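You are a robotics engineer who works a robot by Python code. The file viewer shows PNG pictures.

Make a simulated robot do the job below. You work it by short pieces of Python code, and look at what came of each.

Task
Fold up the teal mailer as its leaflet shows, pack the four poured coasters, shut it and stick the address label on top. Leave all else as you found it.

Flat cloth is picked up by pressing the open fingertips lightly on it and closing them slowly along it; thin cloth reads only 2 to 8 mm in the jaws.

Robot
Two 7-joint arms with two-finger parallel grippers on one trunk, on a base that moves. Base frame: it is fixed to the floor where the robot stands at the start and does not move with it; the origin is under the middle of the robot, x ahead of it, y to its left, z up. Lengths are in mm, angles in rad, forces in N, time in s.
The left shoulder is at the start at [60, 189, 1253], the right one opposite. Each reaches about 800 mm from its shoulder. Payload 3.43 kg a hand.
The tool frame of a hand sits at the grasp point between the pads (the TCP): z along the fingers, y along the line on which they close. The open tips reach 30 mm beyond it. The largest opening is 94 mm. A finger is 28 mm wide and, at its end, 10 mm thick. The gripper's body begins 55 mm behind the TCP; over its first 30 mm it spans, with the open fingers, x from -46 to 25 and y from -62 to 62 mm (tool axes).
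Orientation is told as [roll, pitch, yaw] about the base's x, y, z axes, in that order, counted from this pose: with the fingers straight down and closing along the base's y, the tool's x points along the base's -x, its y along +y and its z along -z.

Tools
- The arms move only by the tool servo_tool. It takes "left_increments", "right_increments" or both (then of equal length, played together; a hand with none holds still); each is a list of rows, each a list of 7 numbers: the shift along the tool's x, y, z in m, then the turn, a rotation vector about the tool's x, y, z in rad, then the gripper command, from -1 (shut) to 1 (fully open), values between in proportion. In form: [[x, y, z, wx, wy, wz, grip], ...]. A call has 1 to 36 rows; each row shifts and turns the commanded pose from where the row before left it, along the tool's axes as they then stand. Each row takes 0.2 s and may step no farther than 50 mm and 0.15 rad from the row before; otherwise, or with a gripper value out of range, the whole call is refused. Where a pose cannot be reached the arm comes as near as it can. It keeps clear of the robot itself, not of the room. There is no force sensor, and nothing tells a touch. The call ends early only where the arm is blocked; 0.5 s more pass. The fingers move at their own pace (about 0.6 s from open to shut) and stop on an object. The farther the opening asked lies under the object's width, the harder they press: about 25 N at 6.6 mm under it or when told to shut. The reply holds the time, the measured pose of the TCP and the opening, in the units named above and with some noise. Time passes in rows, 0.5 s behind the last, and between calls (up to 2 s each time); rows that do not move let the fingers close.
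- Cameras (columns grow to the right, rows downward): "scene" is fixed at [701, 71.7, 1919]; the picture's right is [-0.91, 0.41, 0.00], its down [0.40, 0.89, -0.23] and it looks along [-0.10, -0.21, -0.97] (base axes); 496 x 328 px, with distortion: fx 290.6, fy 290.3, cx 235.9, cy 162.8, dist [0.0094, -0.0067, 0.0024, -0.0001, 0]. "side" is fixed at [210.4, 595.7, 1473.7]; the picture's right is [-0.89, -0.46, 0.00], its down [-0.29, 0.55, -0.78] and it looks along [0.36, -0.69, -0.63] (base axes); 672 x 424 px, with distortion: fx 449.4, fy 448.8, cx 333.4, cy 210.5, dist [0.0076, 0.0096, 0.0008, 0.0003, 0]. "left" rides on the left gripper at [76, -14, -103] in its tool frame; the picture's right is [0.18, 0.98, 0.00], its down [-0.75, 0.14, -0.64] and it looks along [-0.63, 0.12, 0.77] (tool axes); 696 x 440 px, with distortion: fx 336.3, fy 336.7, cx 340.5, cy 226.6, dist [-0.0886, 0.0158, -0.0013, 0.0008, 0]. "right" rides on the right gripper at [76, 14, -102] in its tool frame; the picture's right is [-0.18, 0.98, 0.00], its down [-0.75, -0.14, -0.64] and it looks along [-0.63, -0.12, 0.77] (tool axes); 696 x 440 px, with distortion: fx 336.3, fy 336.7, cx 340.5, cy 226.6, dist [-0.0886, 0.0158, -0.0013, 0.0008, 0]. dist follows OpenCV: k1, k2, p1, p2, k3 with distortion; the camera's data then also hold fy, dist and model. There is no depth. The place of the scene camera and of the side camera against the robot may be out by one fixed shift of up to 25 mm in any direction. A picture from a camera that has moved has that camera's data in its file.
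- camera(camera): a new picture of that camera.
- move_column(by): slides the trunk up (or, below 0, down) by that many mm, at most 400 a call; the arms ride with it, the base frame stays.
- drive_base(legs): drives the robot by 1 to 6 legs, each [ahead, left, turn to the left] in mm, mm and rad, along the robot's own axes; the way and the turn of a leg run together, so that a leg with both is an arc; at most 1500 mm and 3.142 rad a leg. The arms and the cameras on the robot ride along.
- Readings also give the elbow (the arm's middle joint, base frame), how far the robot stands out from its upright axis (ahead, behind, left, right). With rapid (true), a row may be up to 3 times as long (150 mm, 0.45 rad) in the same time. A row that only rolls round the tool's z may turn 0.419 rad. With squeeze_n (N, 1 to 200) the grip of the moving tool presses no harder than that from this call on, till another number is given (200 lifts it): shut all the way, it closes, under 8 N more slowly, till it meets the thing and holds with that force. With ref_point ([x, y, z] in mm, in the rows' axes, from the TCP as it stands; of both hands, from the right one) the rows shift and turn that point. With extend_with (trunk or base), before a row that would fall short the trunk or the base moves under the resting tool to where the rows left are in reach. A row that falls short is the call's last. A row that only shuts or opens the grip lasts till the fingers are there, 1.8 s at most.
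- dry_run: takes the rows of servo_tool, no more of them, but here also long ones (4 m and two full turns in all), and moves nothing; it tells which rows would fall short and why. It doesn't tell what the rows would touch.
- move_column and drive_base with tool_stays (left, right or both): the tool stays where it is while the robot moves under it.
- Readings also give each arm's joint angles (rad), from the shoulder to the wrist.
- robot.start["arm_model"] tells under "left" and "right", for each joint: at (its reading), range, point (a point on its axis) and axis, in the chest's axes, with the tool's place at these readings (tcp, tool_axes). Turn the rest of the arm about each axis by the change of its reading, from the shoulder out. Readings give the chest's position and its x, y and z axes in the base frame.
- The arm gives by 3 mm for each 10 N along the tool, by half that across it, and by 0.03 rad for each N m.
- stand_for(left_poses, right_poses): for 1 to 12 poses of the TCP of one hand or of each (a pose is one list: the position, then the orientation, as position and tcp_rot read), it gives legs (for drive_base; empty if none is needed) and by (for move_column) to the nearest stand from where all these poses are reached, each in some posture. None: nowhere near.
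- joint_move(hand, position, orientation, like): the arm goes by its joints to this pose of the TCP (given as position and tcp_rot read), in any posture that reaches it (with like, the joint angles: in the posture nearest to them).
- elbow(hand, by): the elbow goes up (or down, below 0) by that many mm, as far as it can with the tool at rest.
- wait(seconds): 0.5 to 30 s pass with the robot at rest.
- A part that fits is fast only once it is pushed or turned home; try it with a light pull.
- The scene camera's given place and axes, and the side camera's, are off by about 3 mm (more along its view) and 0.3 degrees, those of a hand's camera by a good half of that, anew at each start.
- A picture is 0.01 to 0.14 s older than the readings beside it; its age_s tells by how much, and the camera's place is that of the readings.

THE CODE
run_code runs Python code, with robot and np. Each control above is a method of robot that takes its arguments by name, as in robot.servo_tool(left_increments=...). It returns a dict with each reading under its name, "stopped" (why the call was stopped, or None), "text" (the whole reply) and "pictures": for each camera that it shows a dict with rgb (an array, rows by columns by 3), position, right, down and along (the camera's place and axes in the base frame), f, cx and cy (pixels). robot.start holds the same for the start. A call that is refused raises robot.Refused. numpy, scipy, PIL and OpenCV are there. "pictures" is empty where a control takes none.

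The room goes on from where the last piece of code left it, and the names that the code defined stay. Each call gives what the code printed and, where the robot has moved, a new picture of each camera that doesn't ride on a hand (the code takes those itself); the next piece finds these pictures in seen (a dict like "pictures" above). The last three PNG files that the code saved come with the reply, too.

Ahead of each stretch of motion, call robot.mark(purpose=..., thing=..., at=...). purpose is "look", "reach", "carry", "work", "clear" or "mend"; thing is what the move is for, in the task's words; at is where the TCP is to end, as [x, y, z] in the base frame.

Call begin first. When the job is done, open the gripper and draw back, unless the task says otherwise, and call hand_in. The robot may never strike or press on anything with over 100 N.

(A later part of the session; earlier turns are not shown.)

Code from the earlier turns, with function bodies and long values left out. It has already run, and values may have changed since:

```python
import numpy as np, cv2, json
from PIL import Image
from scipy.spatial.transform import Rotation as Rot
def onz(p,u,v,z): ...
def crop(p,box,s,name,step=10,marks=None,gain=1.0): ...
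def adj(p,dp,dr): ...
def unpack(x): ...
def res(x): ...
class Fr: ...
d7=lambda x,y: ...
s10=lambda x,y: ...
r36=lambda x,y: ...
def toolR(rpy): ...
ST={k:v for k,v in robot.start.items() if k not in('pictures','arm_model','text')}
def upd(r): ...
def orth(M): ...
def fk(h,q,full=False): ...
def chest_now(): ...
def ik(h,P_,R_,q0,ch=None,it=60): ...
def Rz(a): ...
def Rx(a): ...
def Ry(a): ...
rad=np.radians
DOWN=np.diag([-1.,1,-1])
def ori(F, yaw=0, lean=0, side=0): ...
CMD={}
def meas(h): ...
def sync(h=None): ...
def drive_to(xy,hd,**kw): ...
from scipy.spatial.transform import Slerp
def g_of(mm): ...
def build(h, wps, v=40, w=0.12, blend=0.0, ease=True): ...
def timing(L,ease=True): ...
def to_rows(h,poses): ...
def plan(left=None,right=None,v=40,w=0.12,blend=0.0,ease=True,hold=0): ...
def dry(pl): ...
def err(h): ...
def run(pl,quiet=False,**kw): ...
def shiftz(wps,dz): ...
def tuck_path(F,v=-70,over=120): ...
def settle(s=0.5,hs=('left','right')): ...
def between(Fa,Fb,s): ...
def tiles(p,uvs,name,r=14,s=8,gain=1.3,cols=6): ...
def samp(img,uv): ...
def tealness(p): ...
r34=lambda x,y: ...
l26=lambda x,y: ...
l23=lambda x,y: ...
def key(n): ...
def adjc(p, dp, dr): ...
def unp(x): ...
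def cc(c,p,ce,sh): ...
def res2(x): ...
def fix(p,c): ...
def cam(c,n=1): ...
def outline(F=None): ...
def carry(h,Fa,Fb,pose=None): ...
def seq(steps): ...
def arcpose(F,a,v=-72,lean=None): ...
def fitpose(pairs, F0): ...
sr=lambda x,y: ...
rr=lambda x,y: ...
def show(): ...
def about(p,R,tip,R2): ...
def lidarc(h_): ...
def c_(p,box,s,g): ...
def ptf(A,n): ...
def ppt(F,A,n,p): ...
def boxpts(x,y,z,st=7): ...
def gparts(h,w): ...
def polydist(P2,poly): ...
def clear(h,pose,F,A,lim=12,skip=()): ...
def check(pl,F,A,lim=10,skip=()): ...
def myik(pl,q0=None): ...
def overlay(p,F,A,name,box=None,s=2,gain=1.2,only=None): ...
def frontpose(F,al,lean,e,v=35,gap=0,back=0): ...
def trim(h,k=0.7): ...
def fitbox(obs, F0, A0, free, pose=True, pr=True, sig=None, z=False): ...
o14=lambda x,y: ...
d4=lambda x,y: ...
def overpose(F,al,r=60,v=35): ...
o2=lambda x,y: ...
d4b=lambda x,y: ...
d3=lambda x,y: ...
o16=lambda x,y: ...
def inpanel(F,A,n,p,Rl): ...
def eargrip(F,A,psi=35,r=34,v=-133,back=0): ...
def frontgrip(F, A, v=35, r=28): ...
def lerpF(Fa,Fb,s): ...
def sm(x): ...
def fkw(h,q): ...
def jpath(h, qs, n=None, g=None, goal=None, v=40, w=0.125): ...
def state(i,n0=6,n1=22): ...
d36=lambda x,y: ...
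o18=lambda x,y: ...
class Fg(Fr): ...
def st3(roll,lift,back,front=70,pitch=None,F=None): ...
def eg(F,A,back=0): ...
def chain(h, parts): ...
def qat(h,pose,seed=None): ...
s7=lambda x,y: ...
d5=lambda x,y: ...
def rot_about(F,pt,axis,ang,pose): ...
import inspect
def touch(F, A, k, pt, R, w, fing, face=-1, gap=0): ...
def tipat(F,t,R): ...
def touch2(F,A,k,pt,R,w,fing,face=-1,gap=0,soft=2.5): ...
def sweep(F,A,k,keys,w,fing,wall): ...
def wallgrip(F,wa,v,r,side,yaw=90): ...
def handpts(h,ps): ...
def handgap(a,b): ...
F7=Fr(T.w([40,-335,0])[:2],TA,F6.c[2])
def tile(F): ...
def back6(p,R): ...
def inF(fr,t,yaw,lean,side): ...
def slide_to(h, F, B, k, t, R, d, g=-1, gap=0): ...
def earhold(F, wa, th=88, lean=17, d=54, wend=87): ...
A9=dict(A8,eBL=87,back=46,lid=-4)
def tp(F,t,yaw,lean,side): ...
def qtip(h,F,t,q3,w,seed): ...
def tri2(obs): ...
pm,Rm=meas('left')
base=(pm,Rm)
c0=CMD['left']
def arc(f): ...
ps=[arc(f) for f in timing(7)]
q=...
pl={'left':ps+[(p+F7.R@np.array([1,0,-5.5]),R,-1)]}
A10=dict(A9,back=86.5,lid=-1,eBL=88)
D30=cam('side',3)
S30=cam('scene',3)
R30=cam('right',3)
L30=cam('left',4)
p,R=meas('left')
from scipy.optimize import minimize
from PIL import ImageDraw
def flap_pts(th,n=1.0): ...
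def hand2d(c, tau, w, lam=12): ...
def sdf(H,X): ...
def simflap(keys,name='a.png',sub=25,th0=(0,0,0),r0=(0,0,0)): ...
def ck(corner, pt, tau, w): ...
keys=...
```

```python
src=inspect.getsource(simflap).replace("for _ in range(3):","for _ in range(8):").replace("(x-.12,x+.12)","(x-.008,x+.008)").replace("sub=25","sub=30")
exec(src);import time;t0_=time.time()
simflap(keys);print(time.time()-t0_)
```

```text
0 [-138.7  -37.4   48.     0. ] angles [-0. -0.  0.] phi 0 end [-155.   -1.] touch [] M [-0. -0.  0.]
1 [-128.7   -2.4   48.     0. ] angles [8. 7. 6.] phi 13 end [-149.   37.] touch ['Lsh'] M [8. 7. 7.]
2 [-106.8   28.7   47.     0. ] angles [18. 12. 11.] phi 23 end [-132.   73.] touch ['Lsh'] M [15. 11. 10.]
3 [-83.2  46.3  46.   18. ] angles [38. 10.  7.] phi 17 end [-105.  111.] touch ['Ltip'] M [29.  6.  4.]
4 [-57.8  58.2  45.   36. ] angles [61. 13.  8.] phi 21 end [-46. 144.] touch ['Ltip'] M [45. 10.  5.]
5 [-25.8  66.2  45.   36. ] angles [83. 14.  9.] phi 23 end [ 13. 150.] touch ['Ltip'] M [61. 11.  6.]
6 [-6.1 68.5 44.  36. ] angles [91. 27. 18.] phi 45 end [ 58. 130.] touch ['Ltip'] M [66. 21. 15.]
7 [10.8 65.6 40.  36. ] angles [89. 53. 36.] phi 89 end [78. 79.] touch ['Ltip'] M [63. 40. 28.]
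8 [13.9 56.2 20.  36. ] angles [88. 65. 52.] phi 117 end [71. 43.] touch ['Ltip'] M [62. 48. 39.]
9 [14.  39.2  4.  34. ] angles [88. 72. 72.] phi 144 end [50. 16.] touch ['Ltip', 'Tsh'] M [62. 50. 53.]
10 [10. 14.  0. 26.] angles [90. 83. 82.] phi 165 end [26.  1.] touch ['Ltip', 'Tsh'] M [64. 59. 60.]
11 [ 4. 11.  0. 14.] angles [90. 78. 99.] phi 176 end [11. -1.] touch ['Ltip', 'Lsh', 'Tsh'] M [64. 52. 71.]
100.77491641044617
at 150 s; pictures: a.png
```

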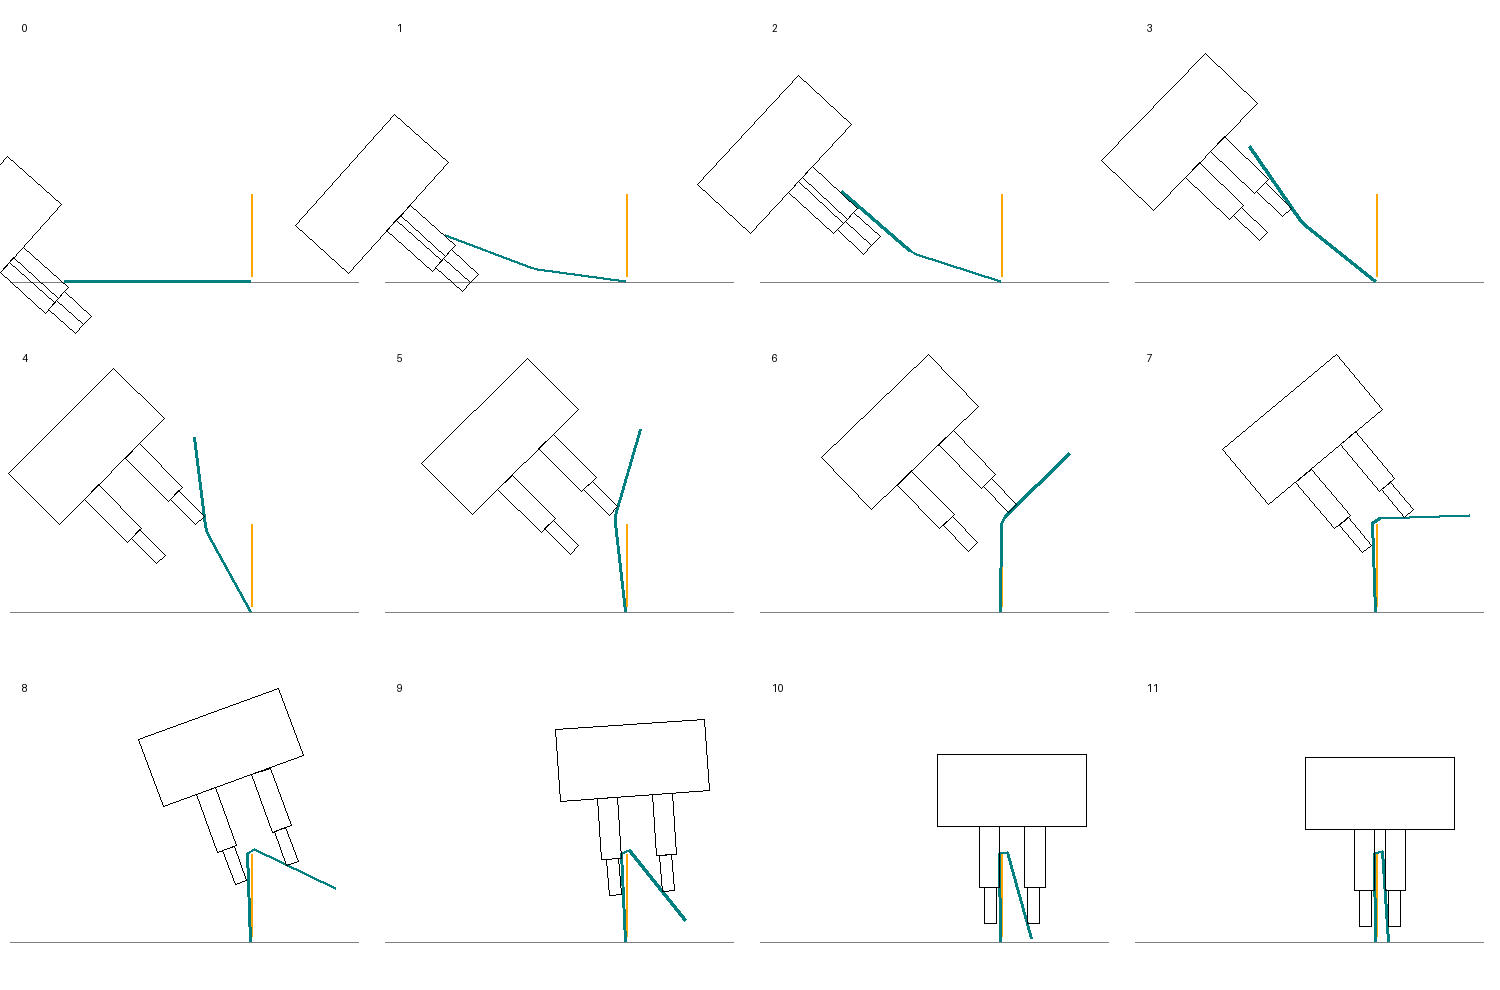

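```python
A10.update(back=84.3,lid=-4,front=81.5)
def rollpose(F,sv,k,u,lam,psi=0):
    # sv=-1: right wall, +1: left wall; k=(y,h,tau,w) from ck
    y,h,tau,w=k;R=F.R@Rz(sv*rad(psi))@Rx(-sv*rad(tau))@Ry(-rad(lam))@DOWN
    back=14*np.sin(rad(lam));t=np.array([u,sv*(117-y+back*np.sin(rad(tau))),h+back*np.cos(rad(tau))])
    return tipat(F,t,R),R,g_of(w) if w>0 else -1
RK=[(ck('Lo',(-131,-33),46,0),-63,0,18),(ck('Lo',(-124,6),46,0),-62,0,17),(ck('Lo',(-101,37),46,0),-42,3,9),(ck('Lo',(-72,62),46,18),-20,6,2),(ck('Lo',(-39,82),45,36),-6,8,0),(ck('Lo',(-6,92),45,36),0,9,0),(ck('Lo',(17,94),44,36),2,10,0),(ck('Ti',(-2.5,55),40,36),3,10,0),(ck('Ti',(-2.5,50),20,36),3,11,0),(ck('Ti',(-3.5,38),4,34),3,12,0),(ck('Ti',(-4,14),0,26),3,12,0)]
rp=[rollpose(F7,-1,*k) for k in RK];pre=rollpose(F7,-1,RK[0][0],-104,0,18)
Rm=Slerp([0,1],Rot.from_matrix([CMD['right'][1],pre[1]]));R0=CMD['right'][1]
way=[(CMD['right'][0]-R0[:,2]*20,None,g_of(34),30),(tipat(F7,[-92,-66,92],Rm(.08).as_matrix()),Rm(.08).as_matrix(),g_of(34)),(tipat(F7,[-125,-135,85],Rm(.38).as_matrix()),Rm(.38).as_matrix(),-.6),(tipat(F7,[-125,-225,15],Rm(.8).as_matrix()),Rm(.8).as_matrix(),-1),(pre[0],pre[1],-1)]
ps=chain('right',[lambda:[(*CMD['right'],g_of(34))],lambda:plan(right=way,v=42,w=.135,blend=.6)['right']])
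pl={'right':ps};myik(pl);q=ST['right_joint angles']
for i,ps_ in enumerate(ps+rp): q=qat('right',ps_,q);print(i,F7.l(ps_[0]+ps_[1][:,2]*29.5),round(ps_[2],2),clear('right',ps_,F7,A10,11,skip=('oR','sR') if i<=len(ps) else ('oR','sR','iR')),q.round(2).tolist(),handgap((*meas('left'),-1),ps_))
dry({'right':ps+rp})
```

```text
right min [-0.26, 0.79, 0.04, 1.64, -1.92, -0.73, -0.66] max [0.81, 1.62, 0.6, 2.11, -0.72, -0.56, 1.36] end [0.81, 1.62, 0.04, 1.64, -1.92, -0.73, 1.36] maxstep 0.17 bad []
0 [-81.4 -30.   31.6] -0.28 {} [-0.26, 0.94, 0.6, 1.81, -0.72, -0.57, -0.66] 80.5
1 [-83.3 -36.3  44.8] -0.28 {} [-0.24, 0.9, 0.6, 1.86, -0.74, -0.57, -0.66] 87.2
2 [-88.8 -55.   75. ] -0.28 {} [-0.16, 0.81, 0.57, 1.97, -0.83, -0.56, -0.57] 105.2
3 [-95.7 -73.3  90.6] -0.31 {} [-0.07, 0.79, 0.53, 2.05, -0.93, -0.57, -0.45] 125.9
4 [-103.   -88.6   89.6] -0.38 {'f-/front': 8.6} [0.02, 0.81, 0.51, 2.07, -1.0, -0.59, -0.36] 145.3
5 [-110.3 -103.7   88.1] -0.45 {'f-/front': 10.1} [0.11, 0.85, 0.49, 2.09, -1.07, -0.6, -0.27] 159.7
6 [-117.4 -118.8   86.6] -0.52 {} [0.2, 0.88, 0.47, 2.1, -1.14, -0.6, -0.18] 174.8
7 [-123.5 -133.8   83.7] -0.59 {} [0.29, 0.92, 0.44, 2.11, -1.22, -0.61, -0.08] 190.2
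8 [-125.2 -148.    74.8] -0.66 {} [0.37, 0.99, 0.4, 2.09, -1.3, -0.61, 0.04] 205.3
9 [-125.4 -162.    63.9] -0.72 {} [0.45, 1.06, 0.35, 2.06, -1.39, -0.61, 0.18] 221.0
10 [-125.4 -176.    52.9] -0.78 {} [0.52, 1.13, 0.31, 2.03, -1.48, -0.61, 0.32] 236.1
11 [-125.4 -190.1   42. ] -0.85 {} [0.59, 1.2, 0.26, 1.99, -1.57, -0.61, 0.47] 251.3
12 [-125.3 -204.2   31. ] -0.91 {} [0.65, 1.27, 0.21, 1.95, -1.66, -0.62, 0.63] 267.0
13 [-125.  -218.4   19.9] -0.97 {} [0.71, 1.34, 0.17, 1.91, -1.74, -0.64, 0.79] 283.4
14 [-121.2 -230.2    5.1] -1.0 {} [0.75, 1.41, 0.13, 1.85, -1.81, -0.66, 0.95] 297.6
15 [-114.4 -240.1  -12.9] -1.0 {} [0.78, 1.49, 0.09, 1.77, -1.86, -0.69, 1.12] 310.4
16 [-107.5 -250.   -31.1] -1.0 {} [0.8, 1.58, 0.06, 1.68, -1.91, -0.72, 1.28] 324.7
17 [-104.  -254.9  -40.2] -1.0 {} [0.81, 1.62, 0.04, 1.64, -1.92, -0.73, 1.36] 331.1
18 [ -63.  -254.9  -40.2] -1 {'f+/iR': 3.5, 'f+/table': 9.0, 'body/table': 4.0} [0.72, 1.64, -0.01, 1.56, -1.94, -0.78, 1.5] 321.5
19 [ -62.  -247.9   -1.2] -1 {'f+/table': 8.6, 'f-/table': 8.6} [0.7, 1.51, 0.01, 1.69, -1.91, -0.77, 1.48] 304.0
20 [ -42.  -225.5   30.3] -1 {} [0.6, 1.42, -0.01, 1.75, -1.92, -0.79, 1.48] 274.7
21 [ -20.  -203.3   49.3] -0.62 {} [0.51, 1.38, -0.03, 1.75, -1.93, -0.81, 1.51] 243.1
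22 [  -6.  -177.2   63.6] -0.23 {} [0.42, 1.33, -0.02, 1.8, -1.83, -0.8, 1.47] 209.7
23 [  -0.  -144.3   73.7] -0.23 {} [0.33, 1.28, 0.0, 1.86, -1.68, -0.79, 1.41] 176.5
24 [   2.  -121.8   76.3] -0.23 {} [0.26, 1.26, 0.02, 1.9, -1.56, -0.78, 1.34] 153.4
25 [   3.  -107.3   68.4] -0.23 {'f-/eFR': 1.4, 'f-/eBR': 5.1} [0.18, 1.24, 0.04, 1.91, -1.44, -0.72, 1.29] 137.7
26 [   3.  -103.5   58.7] -0.23 {'f-/eFR': 0.8, 'f-/eBR': 4.0} [-0.04, 1.11, 0.11, 1.98, -0.92, -0.42, 0.98] 130.4
27 [   3.  -103.7   42.1] -0.28 {'f-/eFR': -0.2, 'f-/eBR': 3.8} [-0.23, 1.04, 0.27, 1.86, -0.06, -0.24, 0.29] 100.8
28 [   3.  -108.    16.9] -0.45 {'f-/eFR': 0.3, 'f-/eBR': 4.0} [-0.26, 1.11, 0.28, 1.78, 0.25, -0.24, 0.01] 98.1
29 rows; dry: every row is in reach
at 150 s; pictures: scene, side
```

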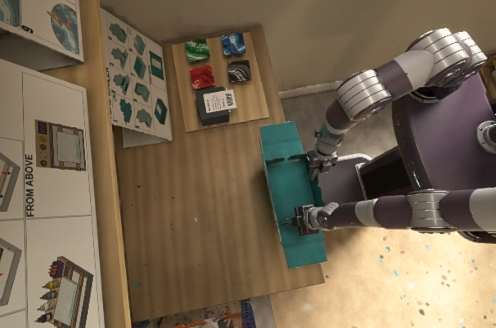

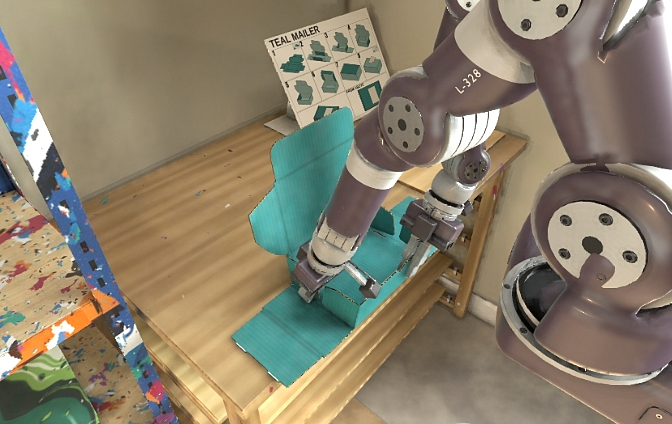

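```python
robot.mark(purpose='reach',thing='right side flap of the mailer',at=pre[0].tolist())
run(pl)
D31=cam('side',3);S31=cam('scene',3);R31=cam('right',3);L31=cam('left',3)
overlay(S31,F7,A10,'b.png',box=(200,80,400,290),s=4)
overlay(D31,F7,A10,'a.png',box=(200,90,520,400),s=3.2)
Image.fromarray(np.hstack([overlay(L31,F7,A10,None,s=1.2,gain=1.5),overlay(R31,F7,A10,None,s=1.2,gain=1.5)])).save('c.png')
```

```text
left err [ 0.3 -2.   4.6] [-1.6 21.5  1.5] open 6.3 q [-0.21, 0.58, 1.7, 0.46, -1.04, 0.07, 1.2]
right err [ 0.4  0.7 -0.9] [ 5.8 -2.4  2.6] open 0.3 q [0.81, 1.61, 0.06, 1.62, -1.92, -0.74, 1.37]
at 154 s; pictures: scene, side, b.png, a.png, c.png
```

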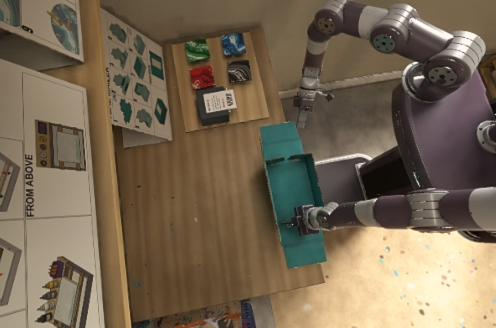

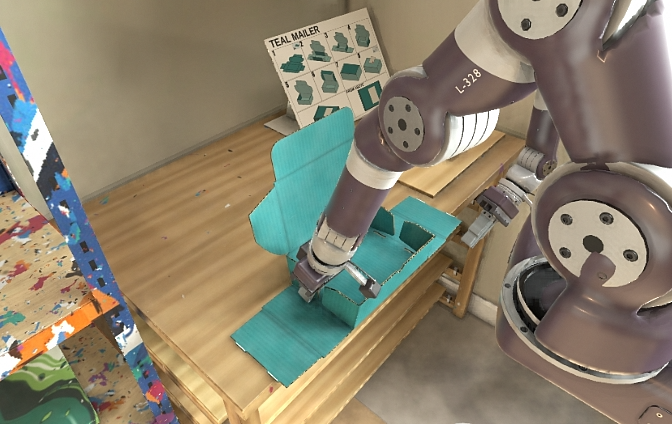

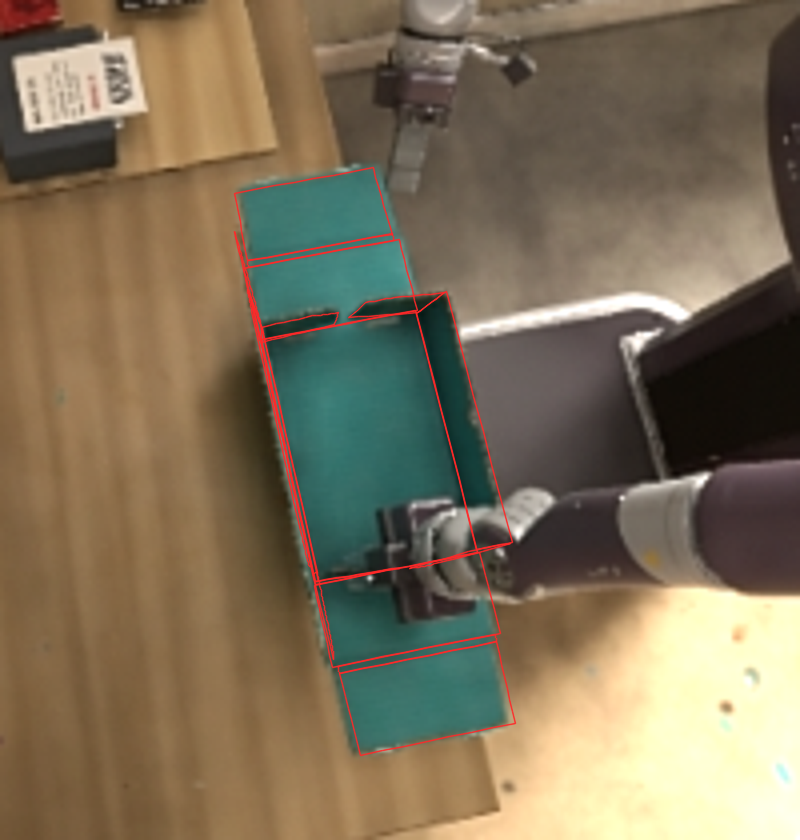

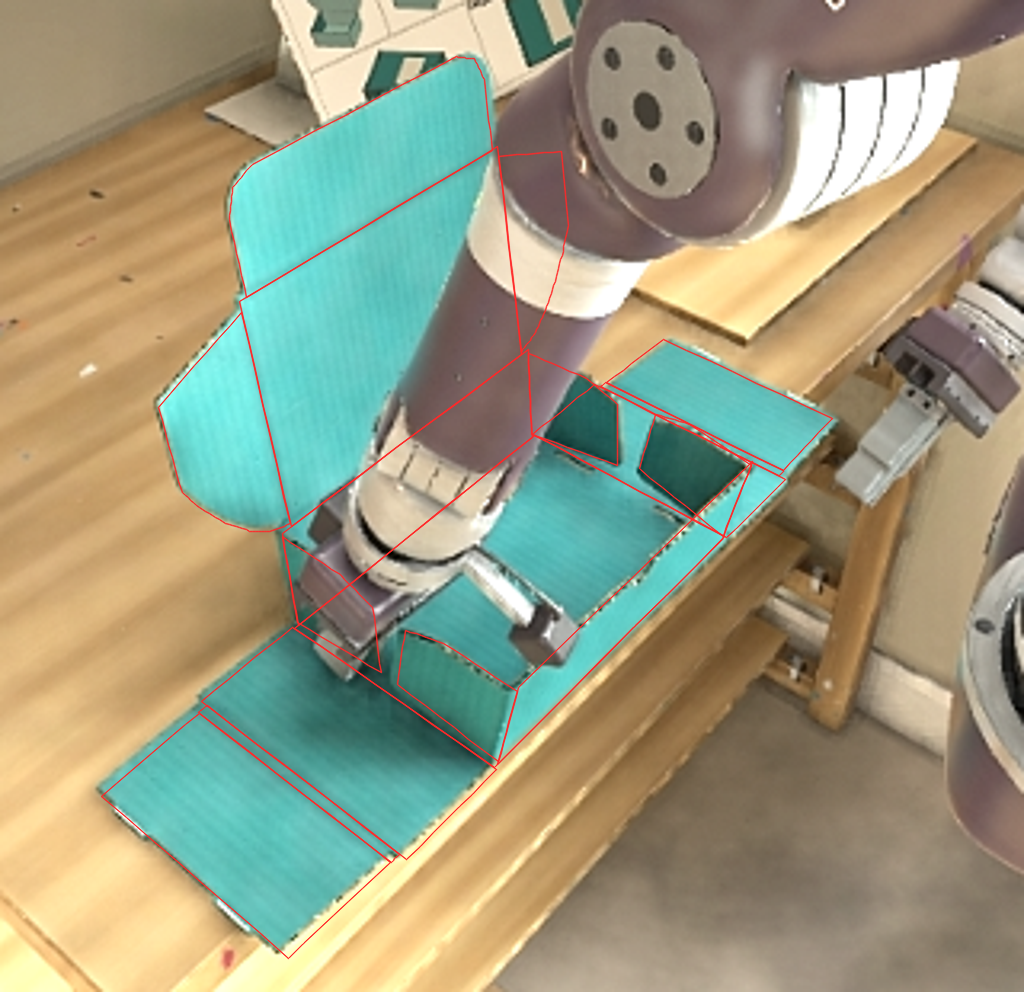

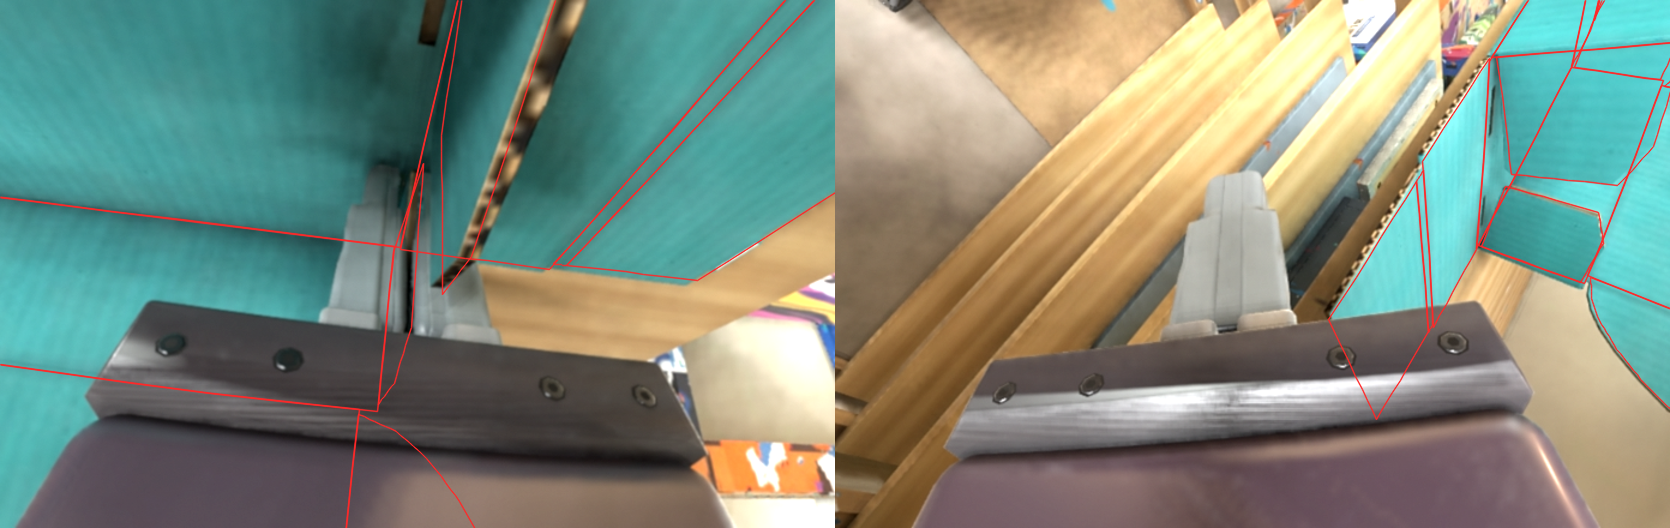

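```python
crop(R31,(380,0,696,300),3.5,'a.png',gain=1.1)
crop(S31,(250,110,340,280),6,'b.png',gain=1.2)
crop(D31,(220,180,480,400),4.5,'c.png',gain=1.0)
```

```text
at 154 s; pictures: a.png, b.png, c.png
```

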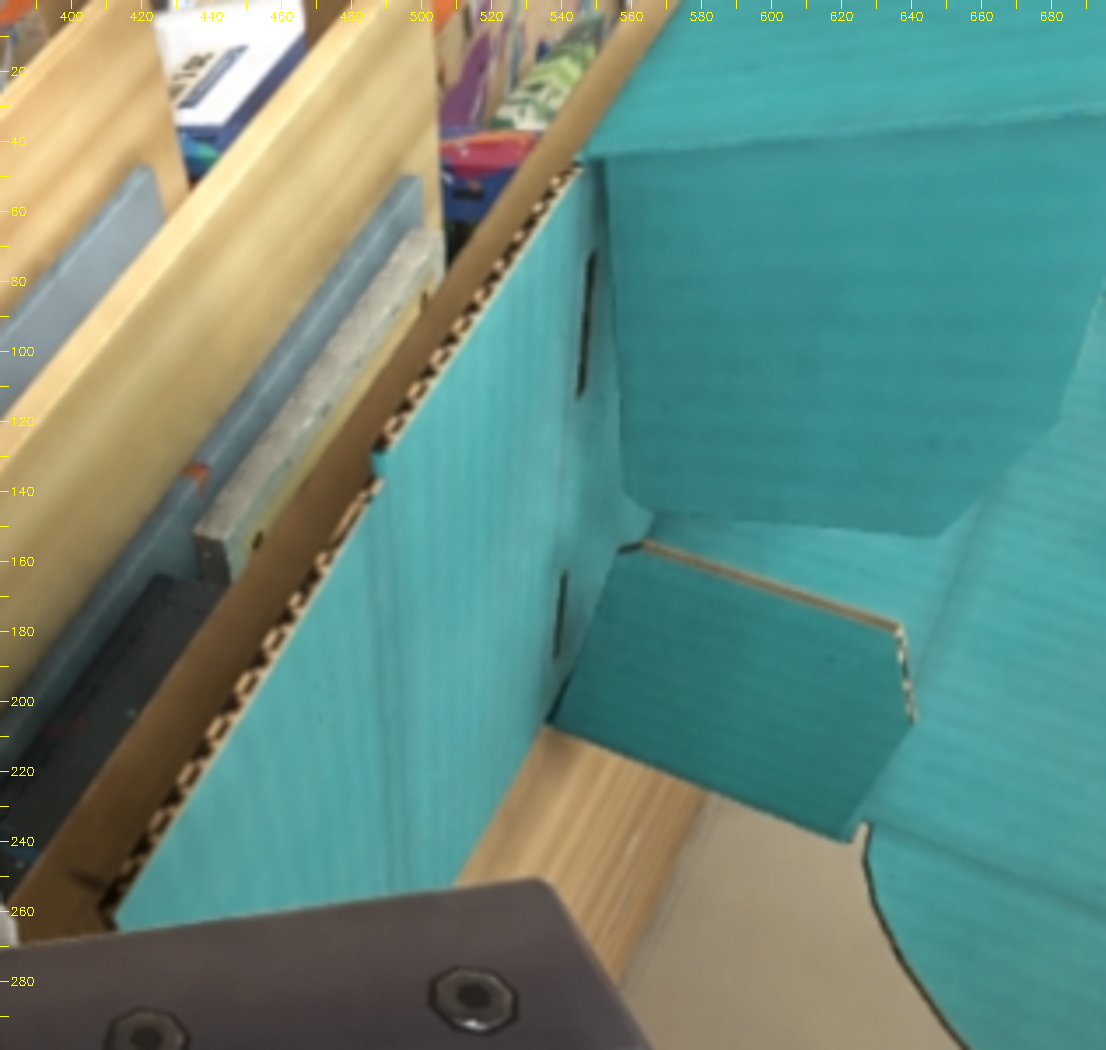

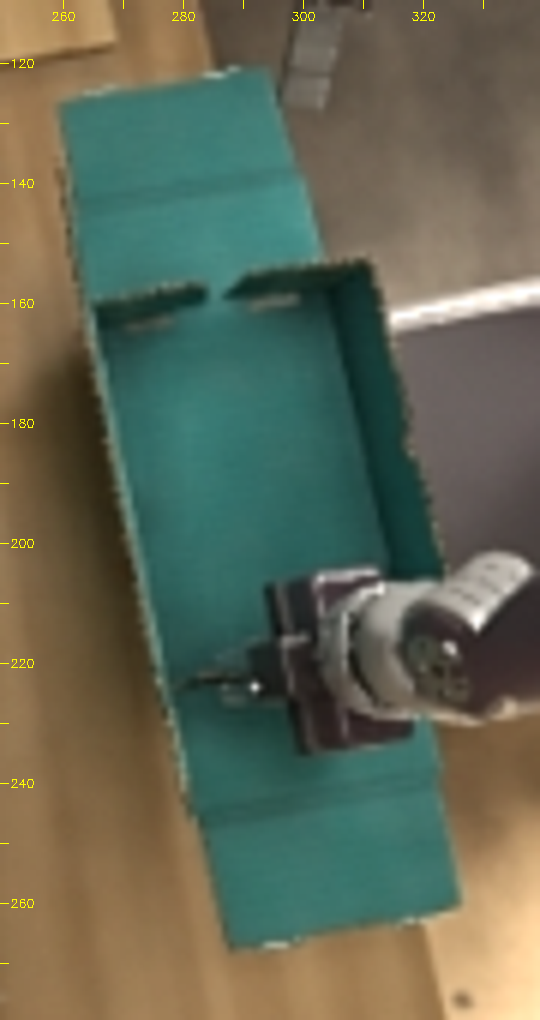

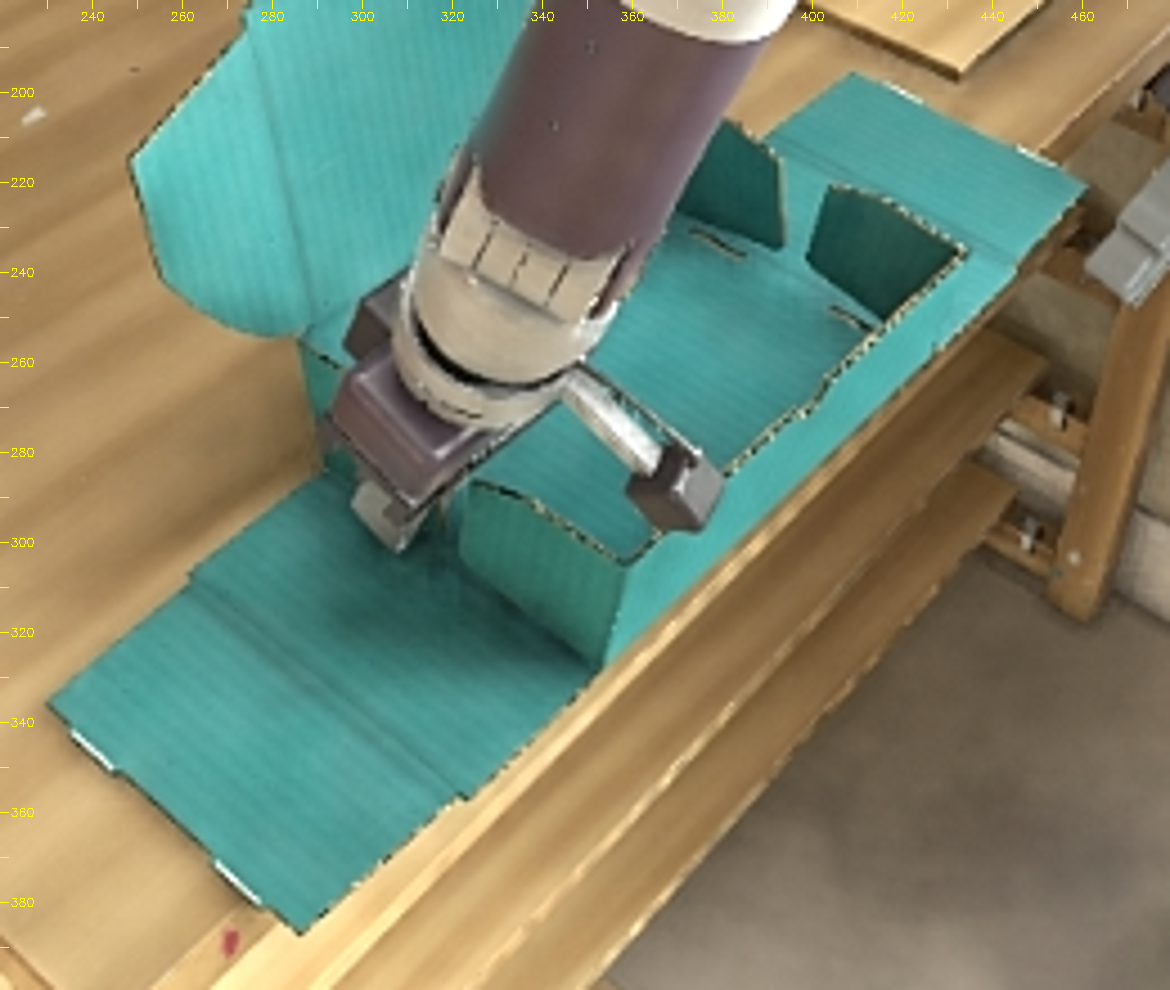

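```python
obs=[(R31,'iR',(-70.5,-267.7),(413,262.5)),(R31,'oR',(-78,-190.3),(488.5,129)),(R31,'floor',(-76.3,-117),(547,45)),(R31,'floor',(76.3,-117),(535,207)),(R31,'lid',(149,-106.8),(626,234)),(R31,'eBR',(133.3,-185),(636,178)),(R31,'eFR',(-133.3,-185),(647,153)),(R31,'eFR',(-143.9,-161),(682,120)),
(S31,'iR',(70.5,-267.7),(259,126.7)),(S31,'iR',(-70.5,-267.7),(294.2,120.8)),(S31,'iL',(70.5,267.7),(287.7,268)),(S31,'iL',(-70.5,267.7),(326.2,260.7)),
(D31,'iR',(70.5,-267.7),(408.7,195.5)),(D31,'iR',(-70.5,-267.7),(460.7,221)),(D31,'iL',(70.5,267.7),(230,335.8)),(D31,'iL',(-70.5,267.7),(286,386.3)),(D31,'front',(-149.7,-114),(434,235)),(D31,'front',(-149.7,114),(358.3,304.5)),(D31,'lid',(149,106.8),(288,253)),(D31,'dL',(268,170.3),(248.5,215)),(D31,'eBR',(133.3,-185),(393,215)),(D31,'eFR',(-133.3,-185),(403.7,220.7))]
F8,A11=fitbox(obs,F7,A10,['back','lid','front','eBR','eFR'])
for uv in[(549,72),(545,113),(541,163),(538,189)]: print(F8.l(onz(R31,*uv,F8.c[2])))
```

```text
shift [ 1.4 -0.   0. ] turn -1.08 {'back': 83.7, 'lid': -2.7, 'front': 82.4, 'eBR': 88.1, 'eFR': 86.9} res [-2.6 -2.6  1.6 -0.1 -1.4  2.9 -1.6  0.2  0.  -3.1  0.6  0.3  3.2 -0.4 -1.2  0.6 -0.   0.6 -0.5  0.8  0.1  0.2  0.4  0.4 -0.3  0.5  0.1  0.1 -0.5 -0.1  0.2  0.6  0.1 -1.1  0.3 -1.2  1.5 -0.4 -0.1
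  0.2  0.   0.2  0.1 -1.1] T [  41.4 -335.     1.9] -1.1
[ -54.5 -107.9    0. ]
[ -23.5 -109.6    0. ]
[  27.4 -108.5    0. ]
[  58.9 -109.6    0. ]
at 154 s; pictures: none, as the robot has not moved
```

```python
RK[0]=(RK[0][0],-61,0,18);RK[1]=(RK[1][0],-60,0,17)
rp=[rollpose(F8,-1,*k) for k in RK]
pl=plan(right=[(*rp[0],22)]+[(*r_,26) for r_ in rp[1:7]],w=.1,blend=.35)
for i,ps_ in enumerate(pl['right']): print(i,F8.l(ps_[0]+ps_[1][:,2]*29.5),round(ps_[2],2),clear('right',ps_,F8,A11,11,skip=('oR','sR') if i<=2 else ('oR','sR','iR')))
ok=all(v>2 for ps_ in pl['right'] for v in clear('right',ps_,F8,A11,11,skip=('oR','sR','iR')).values())
if ok:
    robot.mark(purpose='work',thing='right side wall of the mailer (raise)',at=rp[6][0].tolist())
    run(pl)
    A12=dict(A11,oR=90,sR=22,iR=18)
    D32=cam('side',3);S32=cam('scene',3);R32=cam('right',3);L32=cam('left',2)
    overlay(S32,F8,A12,'b.png',box=(220,90,380,290),s=4)
    overlay(D32,F8,A12,'a.png',box=(220,110,500,400),s=3.6)
    overlay(R32,F8,A12,'c.png',s=2,gain=1.2)
```

```text
0 [ -89.6 -256.3  -40.2] -1.0 {}
1 [ -67.8 -255.2  -40.1] -1.0 {'f+/iR': 4.4}
2 [ -60.5 -251.8  -22.6] -1.0 {'f+/iR': -0.1, 'f+/table': 8.4, 'f-/iR': 2.4, 'f-/table': 10.6, 'body/table': 10.9}
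3 [ -58.  -245.5    1.5] -1.0 {'f+/table': 8.6, 'f-/table': 8.6}
4 [ -47.6 -232.4   20.6] -1.0 {}
5 [ -34.6 -218.    36.7] -0.87 {}
6 [ -19.9 -202.    49.6] -0.6 {}
7 [  -8.8 -182.1   60.8] -0.31 {}
8 [  -2.7 -158.9   69.2] -0.23 {}
9 [   0.9 -134.3   74.9] -0.23 {}
10 [   2.  -121.8   76.3] -0.23 {}
left err [ 0.8 -1.4  5.5] [-9.5 24.6  5.1] open 6.9 q [-0.2, 0.58, 1.69, 0.48, -1.03, 0.06, 1.2]
right err [-1.5 -1.5  2.1] [2.1 1.6 1.4] open 34.5 q [0.26, 1.22, 0.09, 1.87, -1.53, -0.78, 1.34]
at 157 s; pictures: scene, side, b.png, a.png, c.png
```

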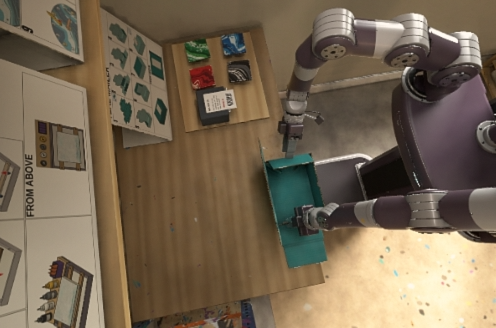

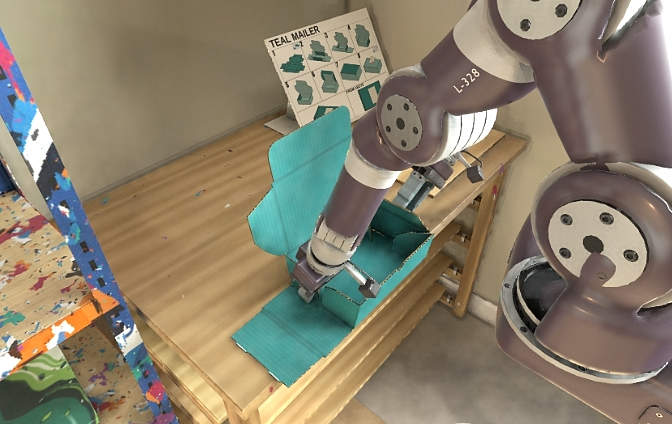

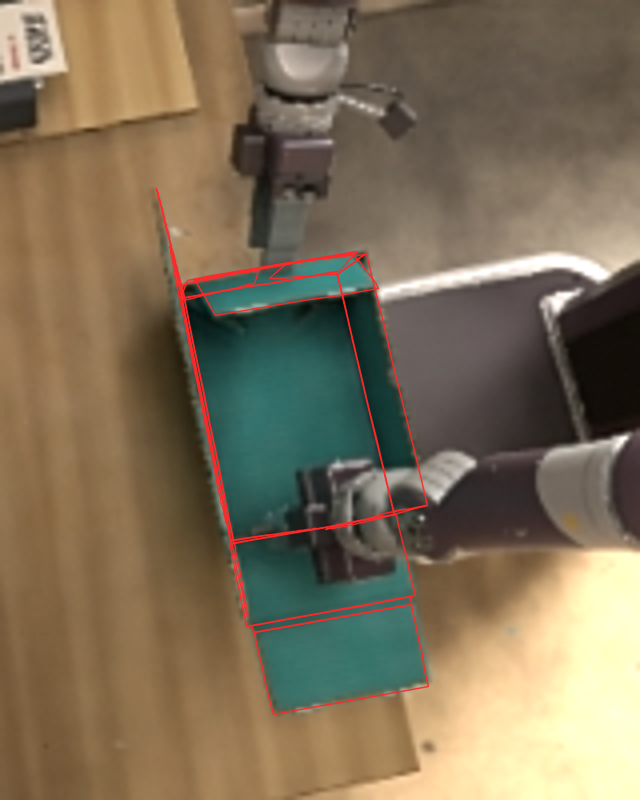

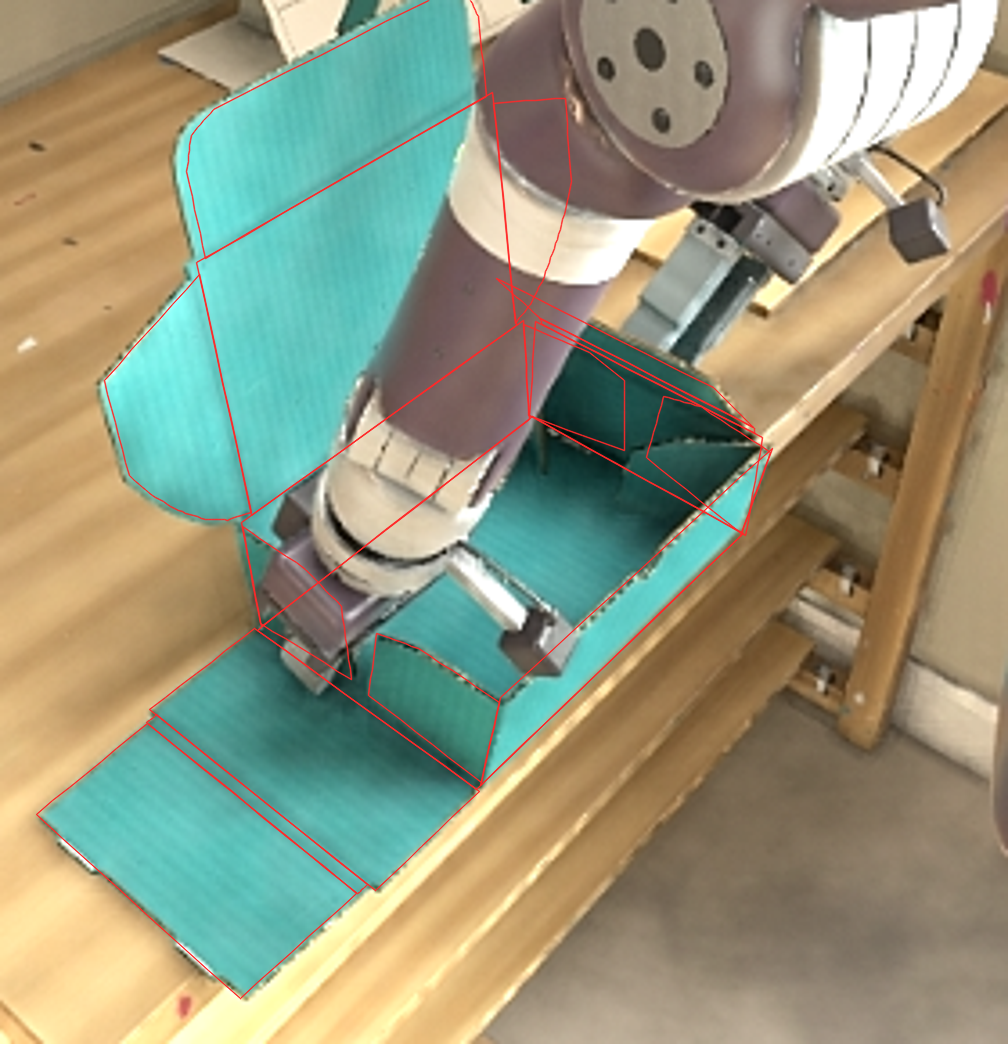

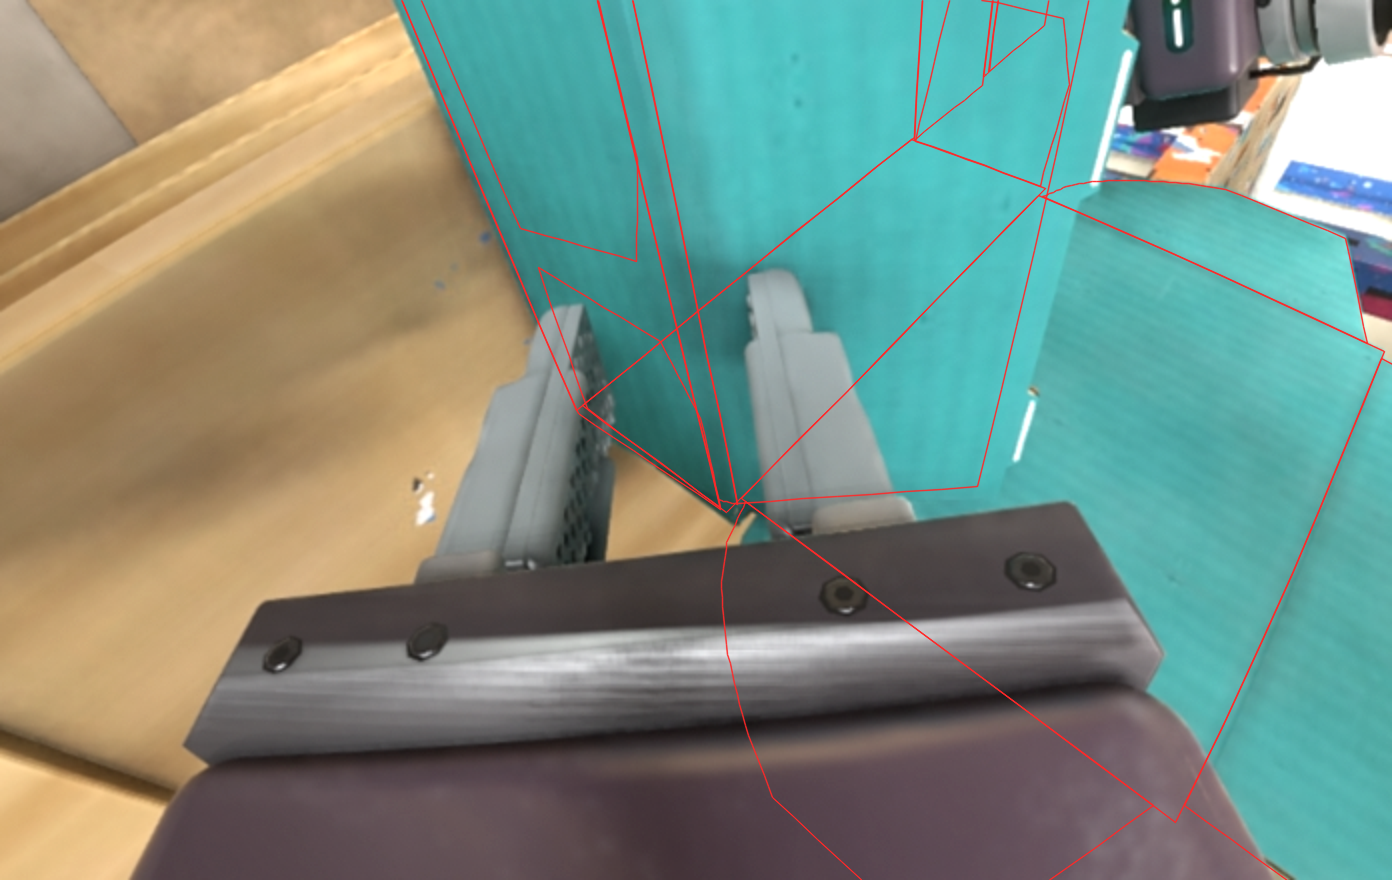

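```python
D32=cam('side',8);S32=cam('scene',8)
crop(D32,(355,185,445,275),12,'a.png',gain=1.9)
crop(S32,(255,140,325,185),16,'b.png',gain=1.9)
crop(R32,(180,0,600,300),3,'c.png',gain=1.1)
```

```text
at 157 s; pictures: a.png, b.png, c.png
```

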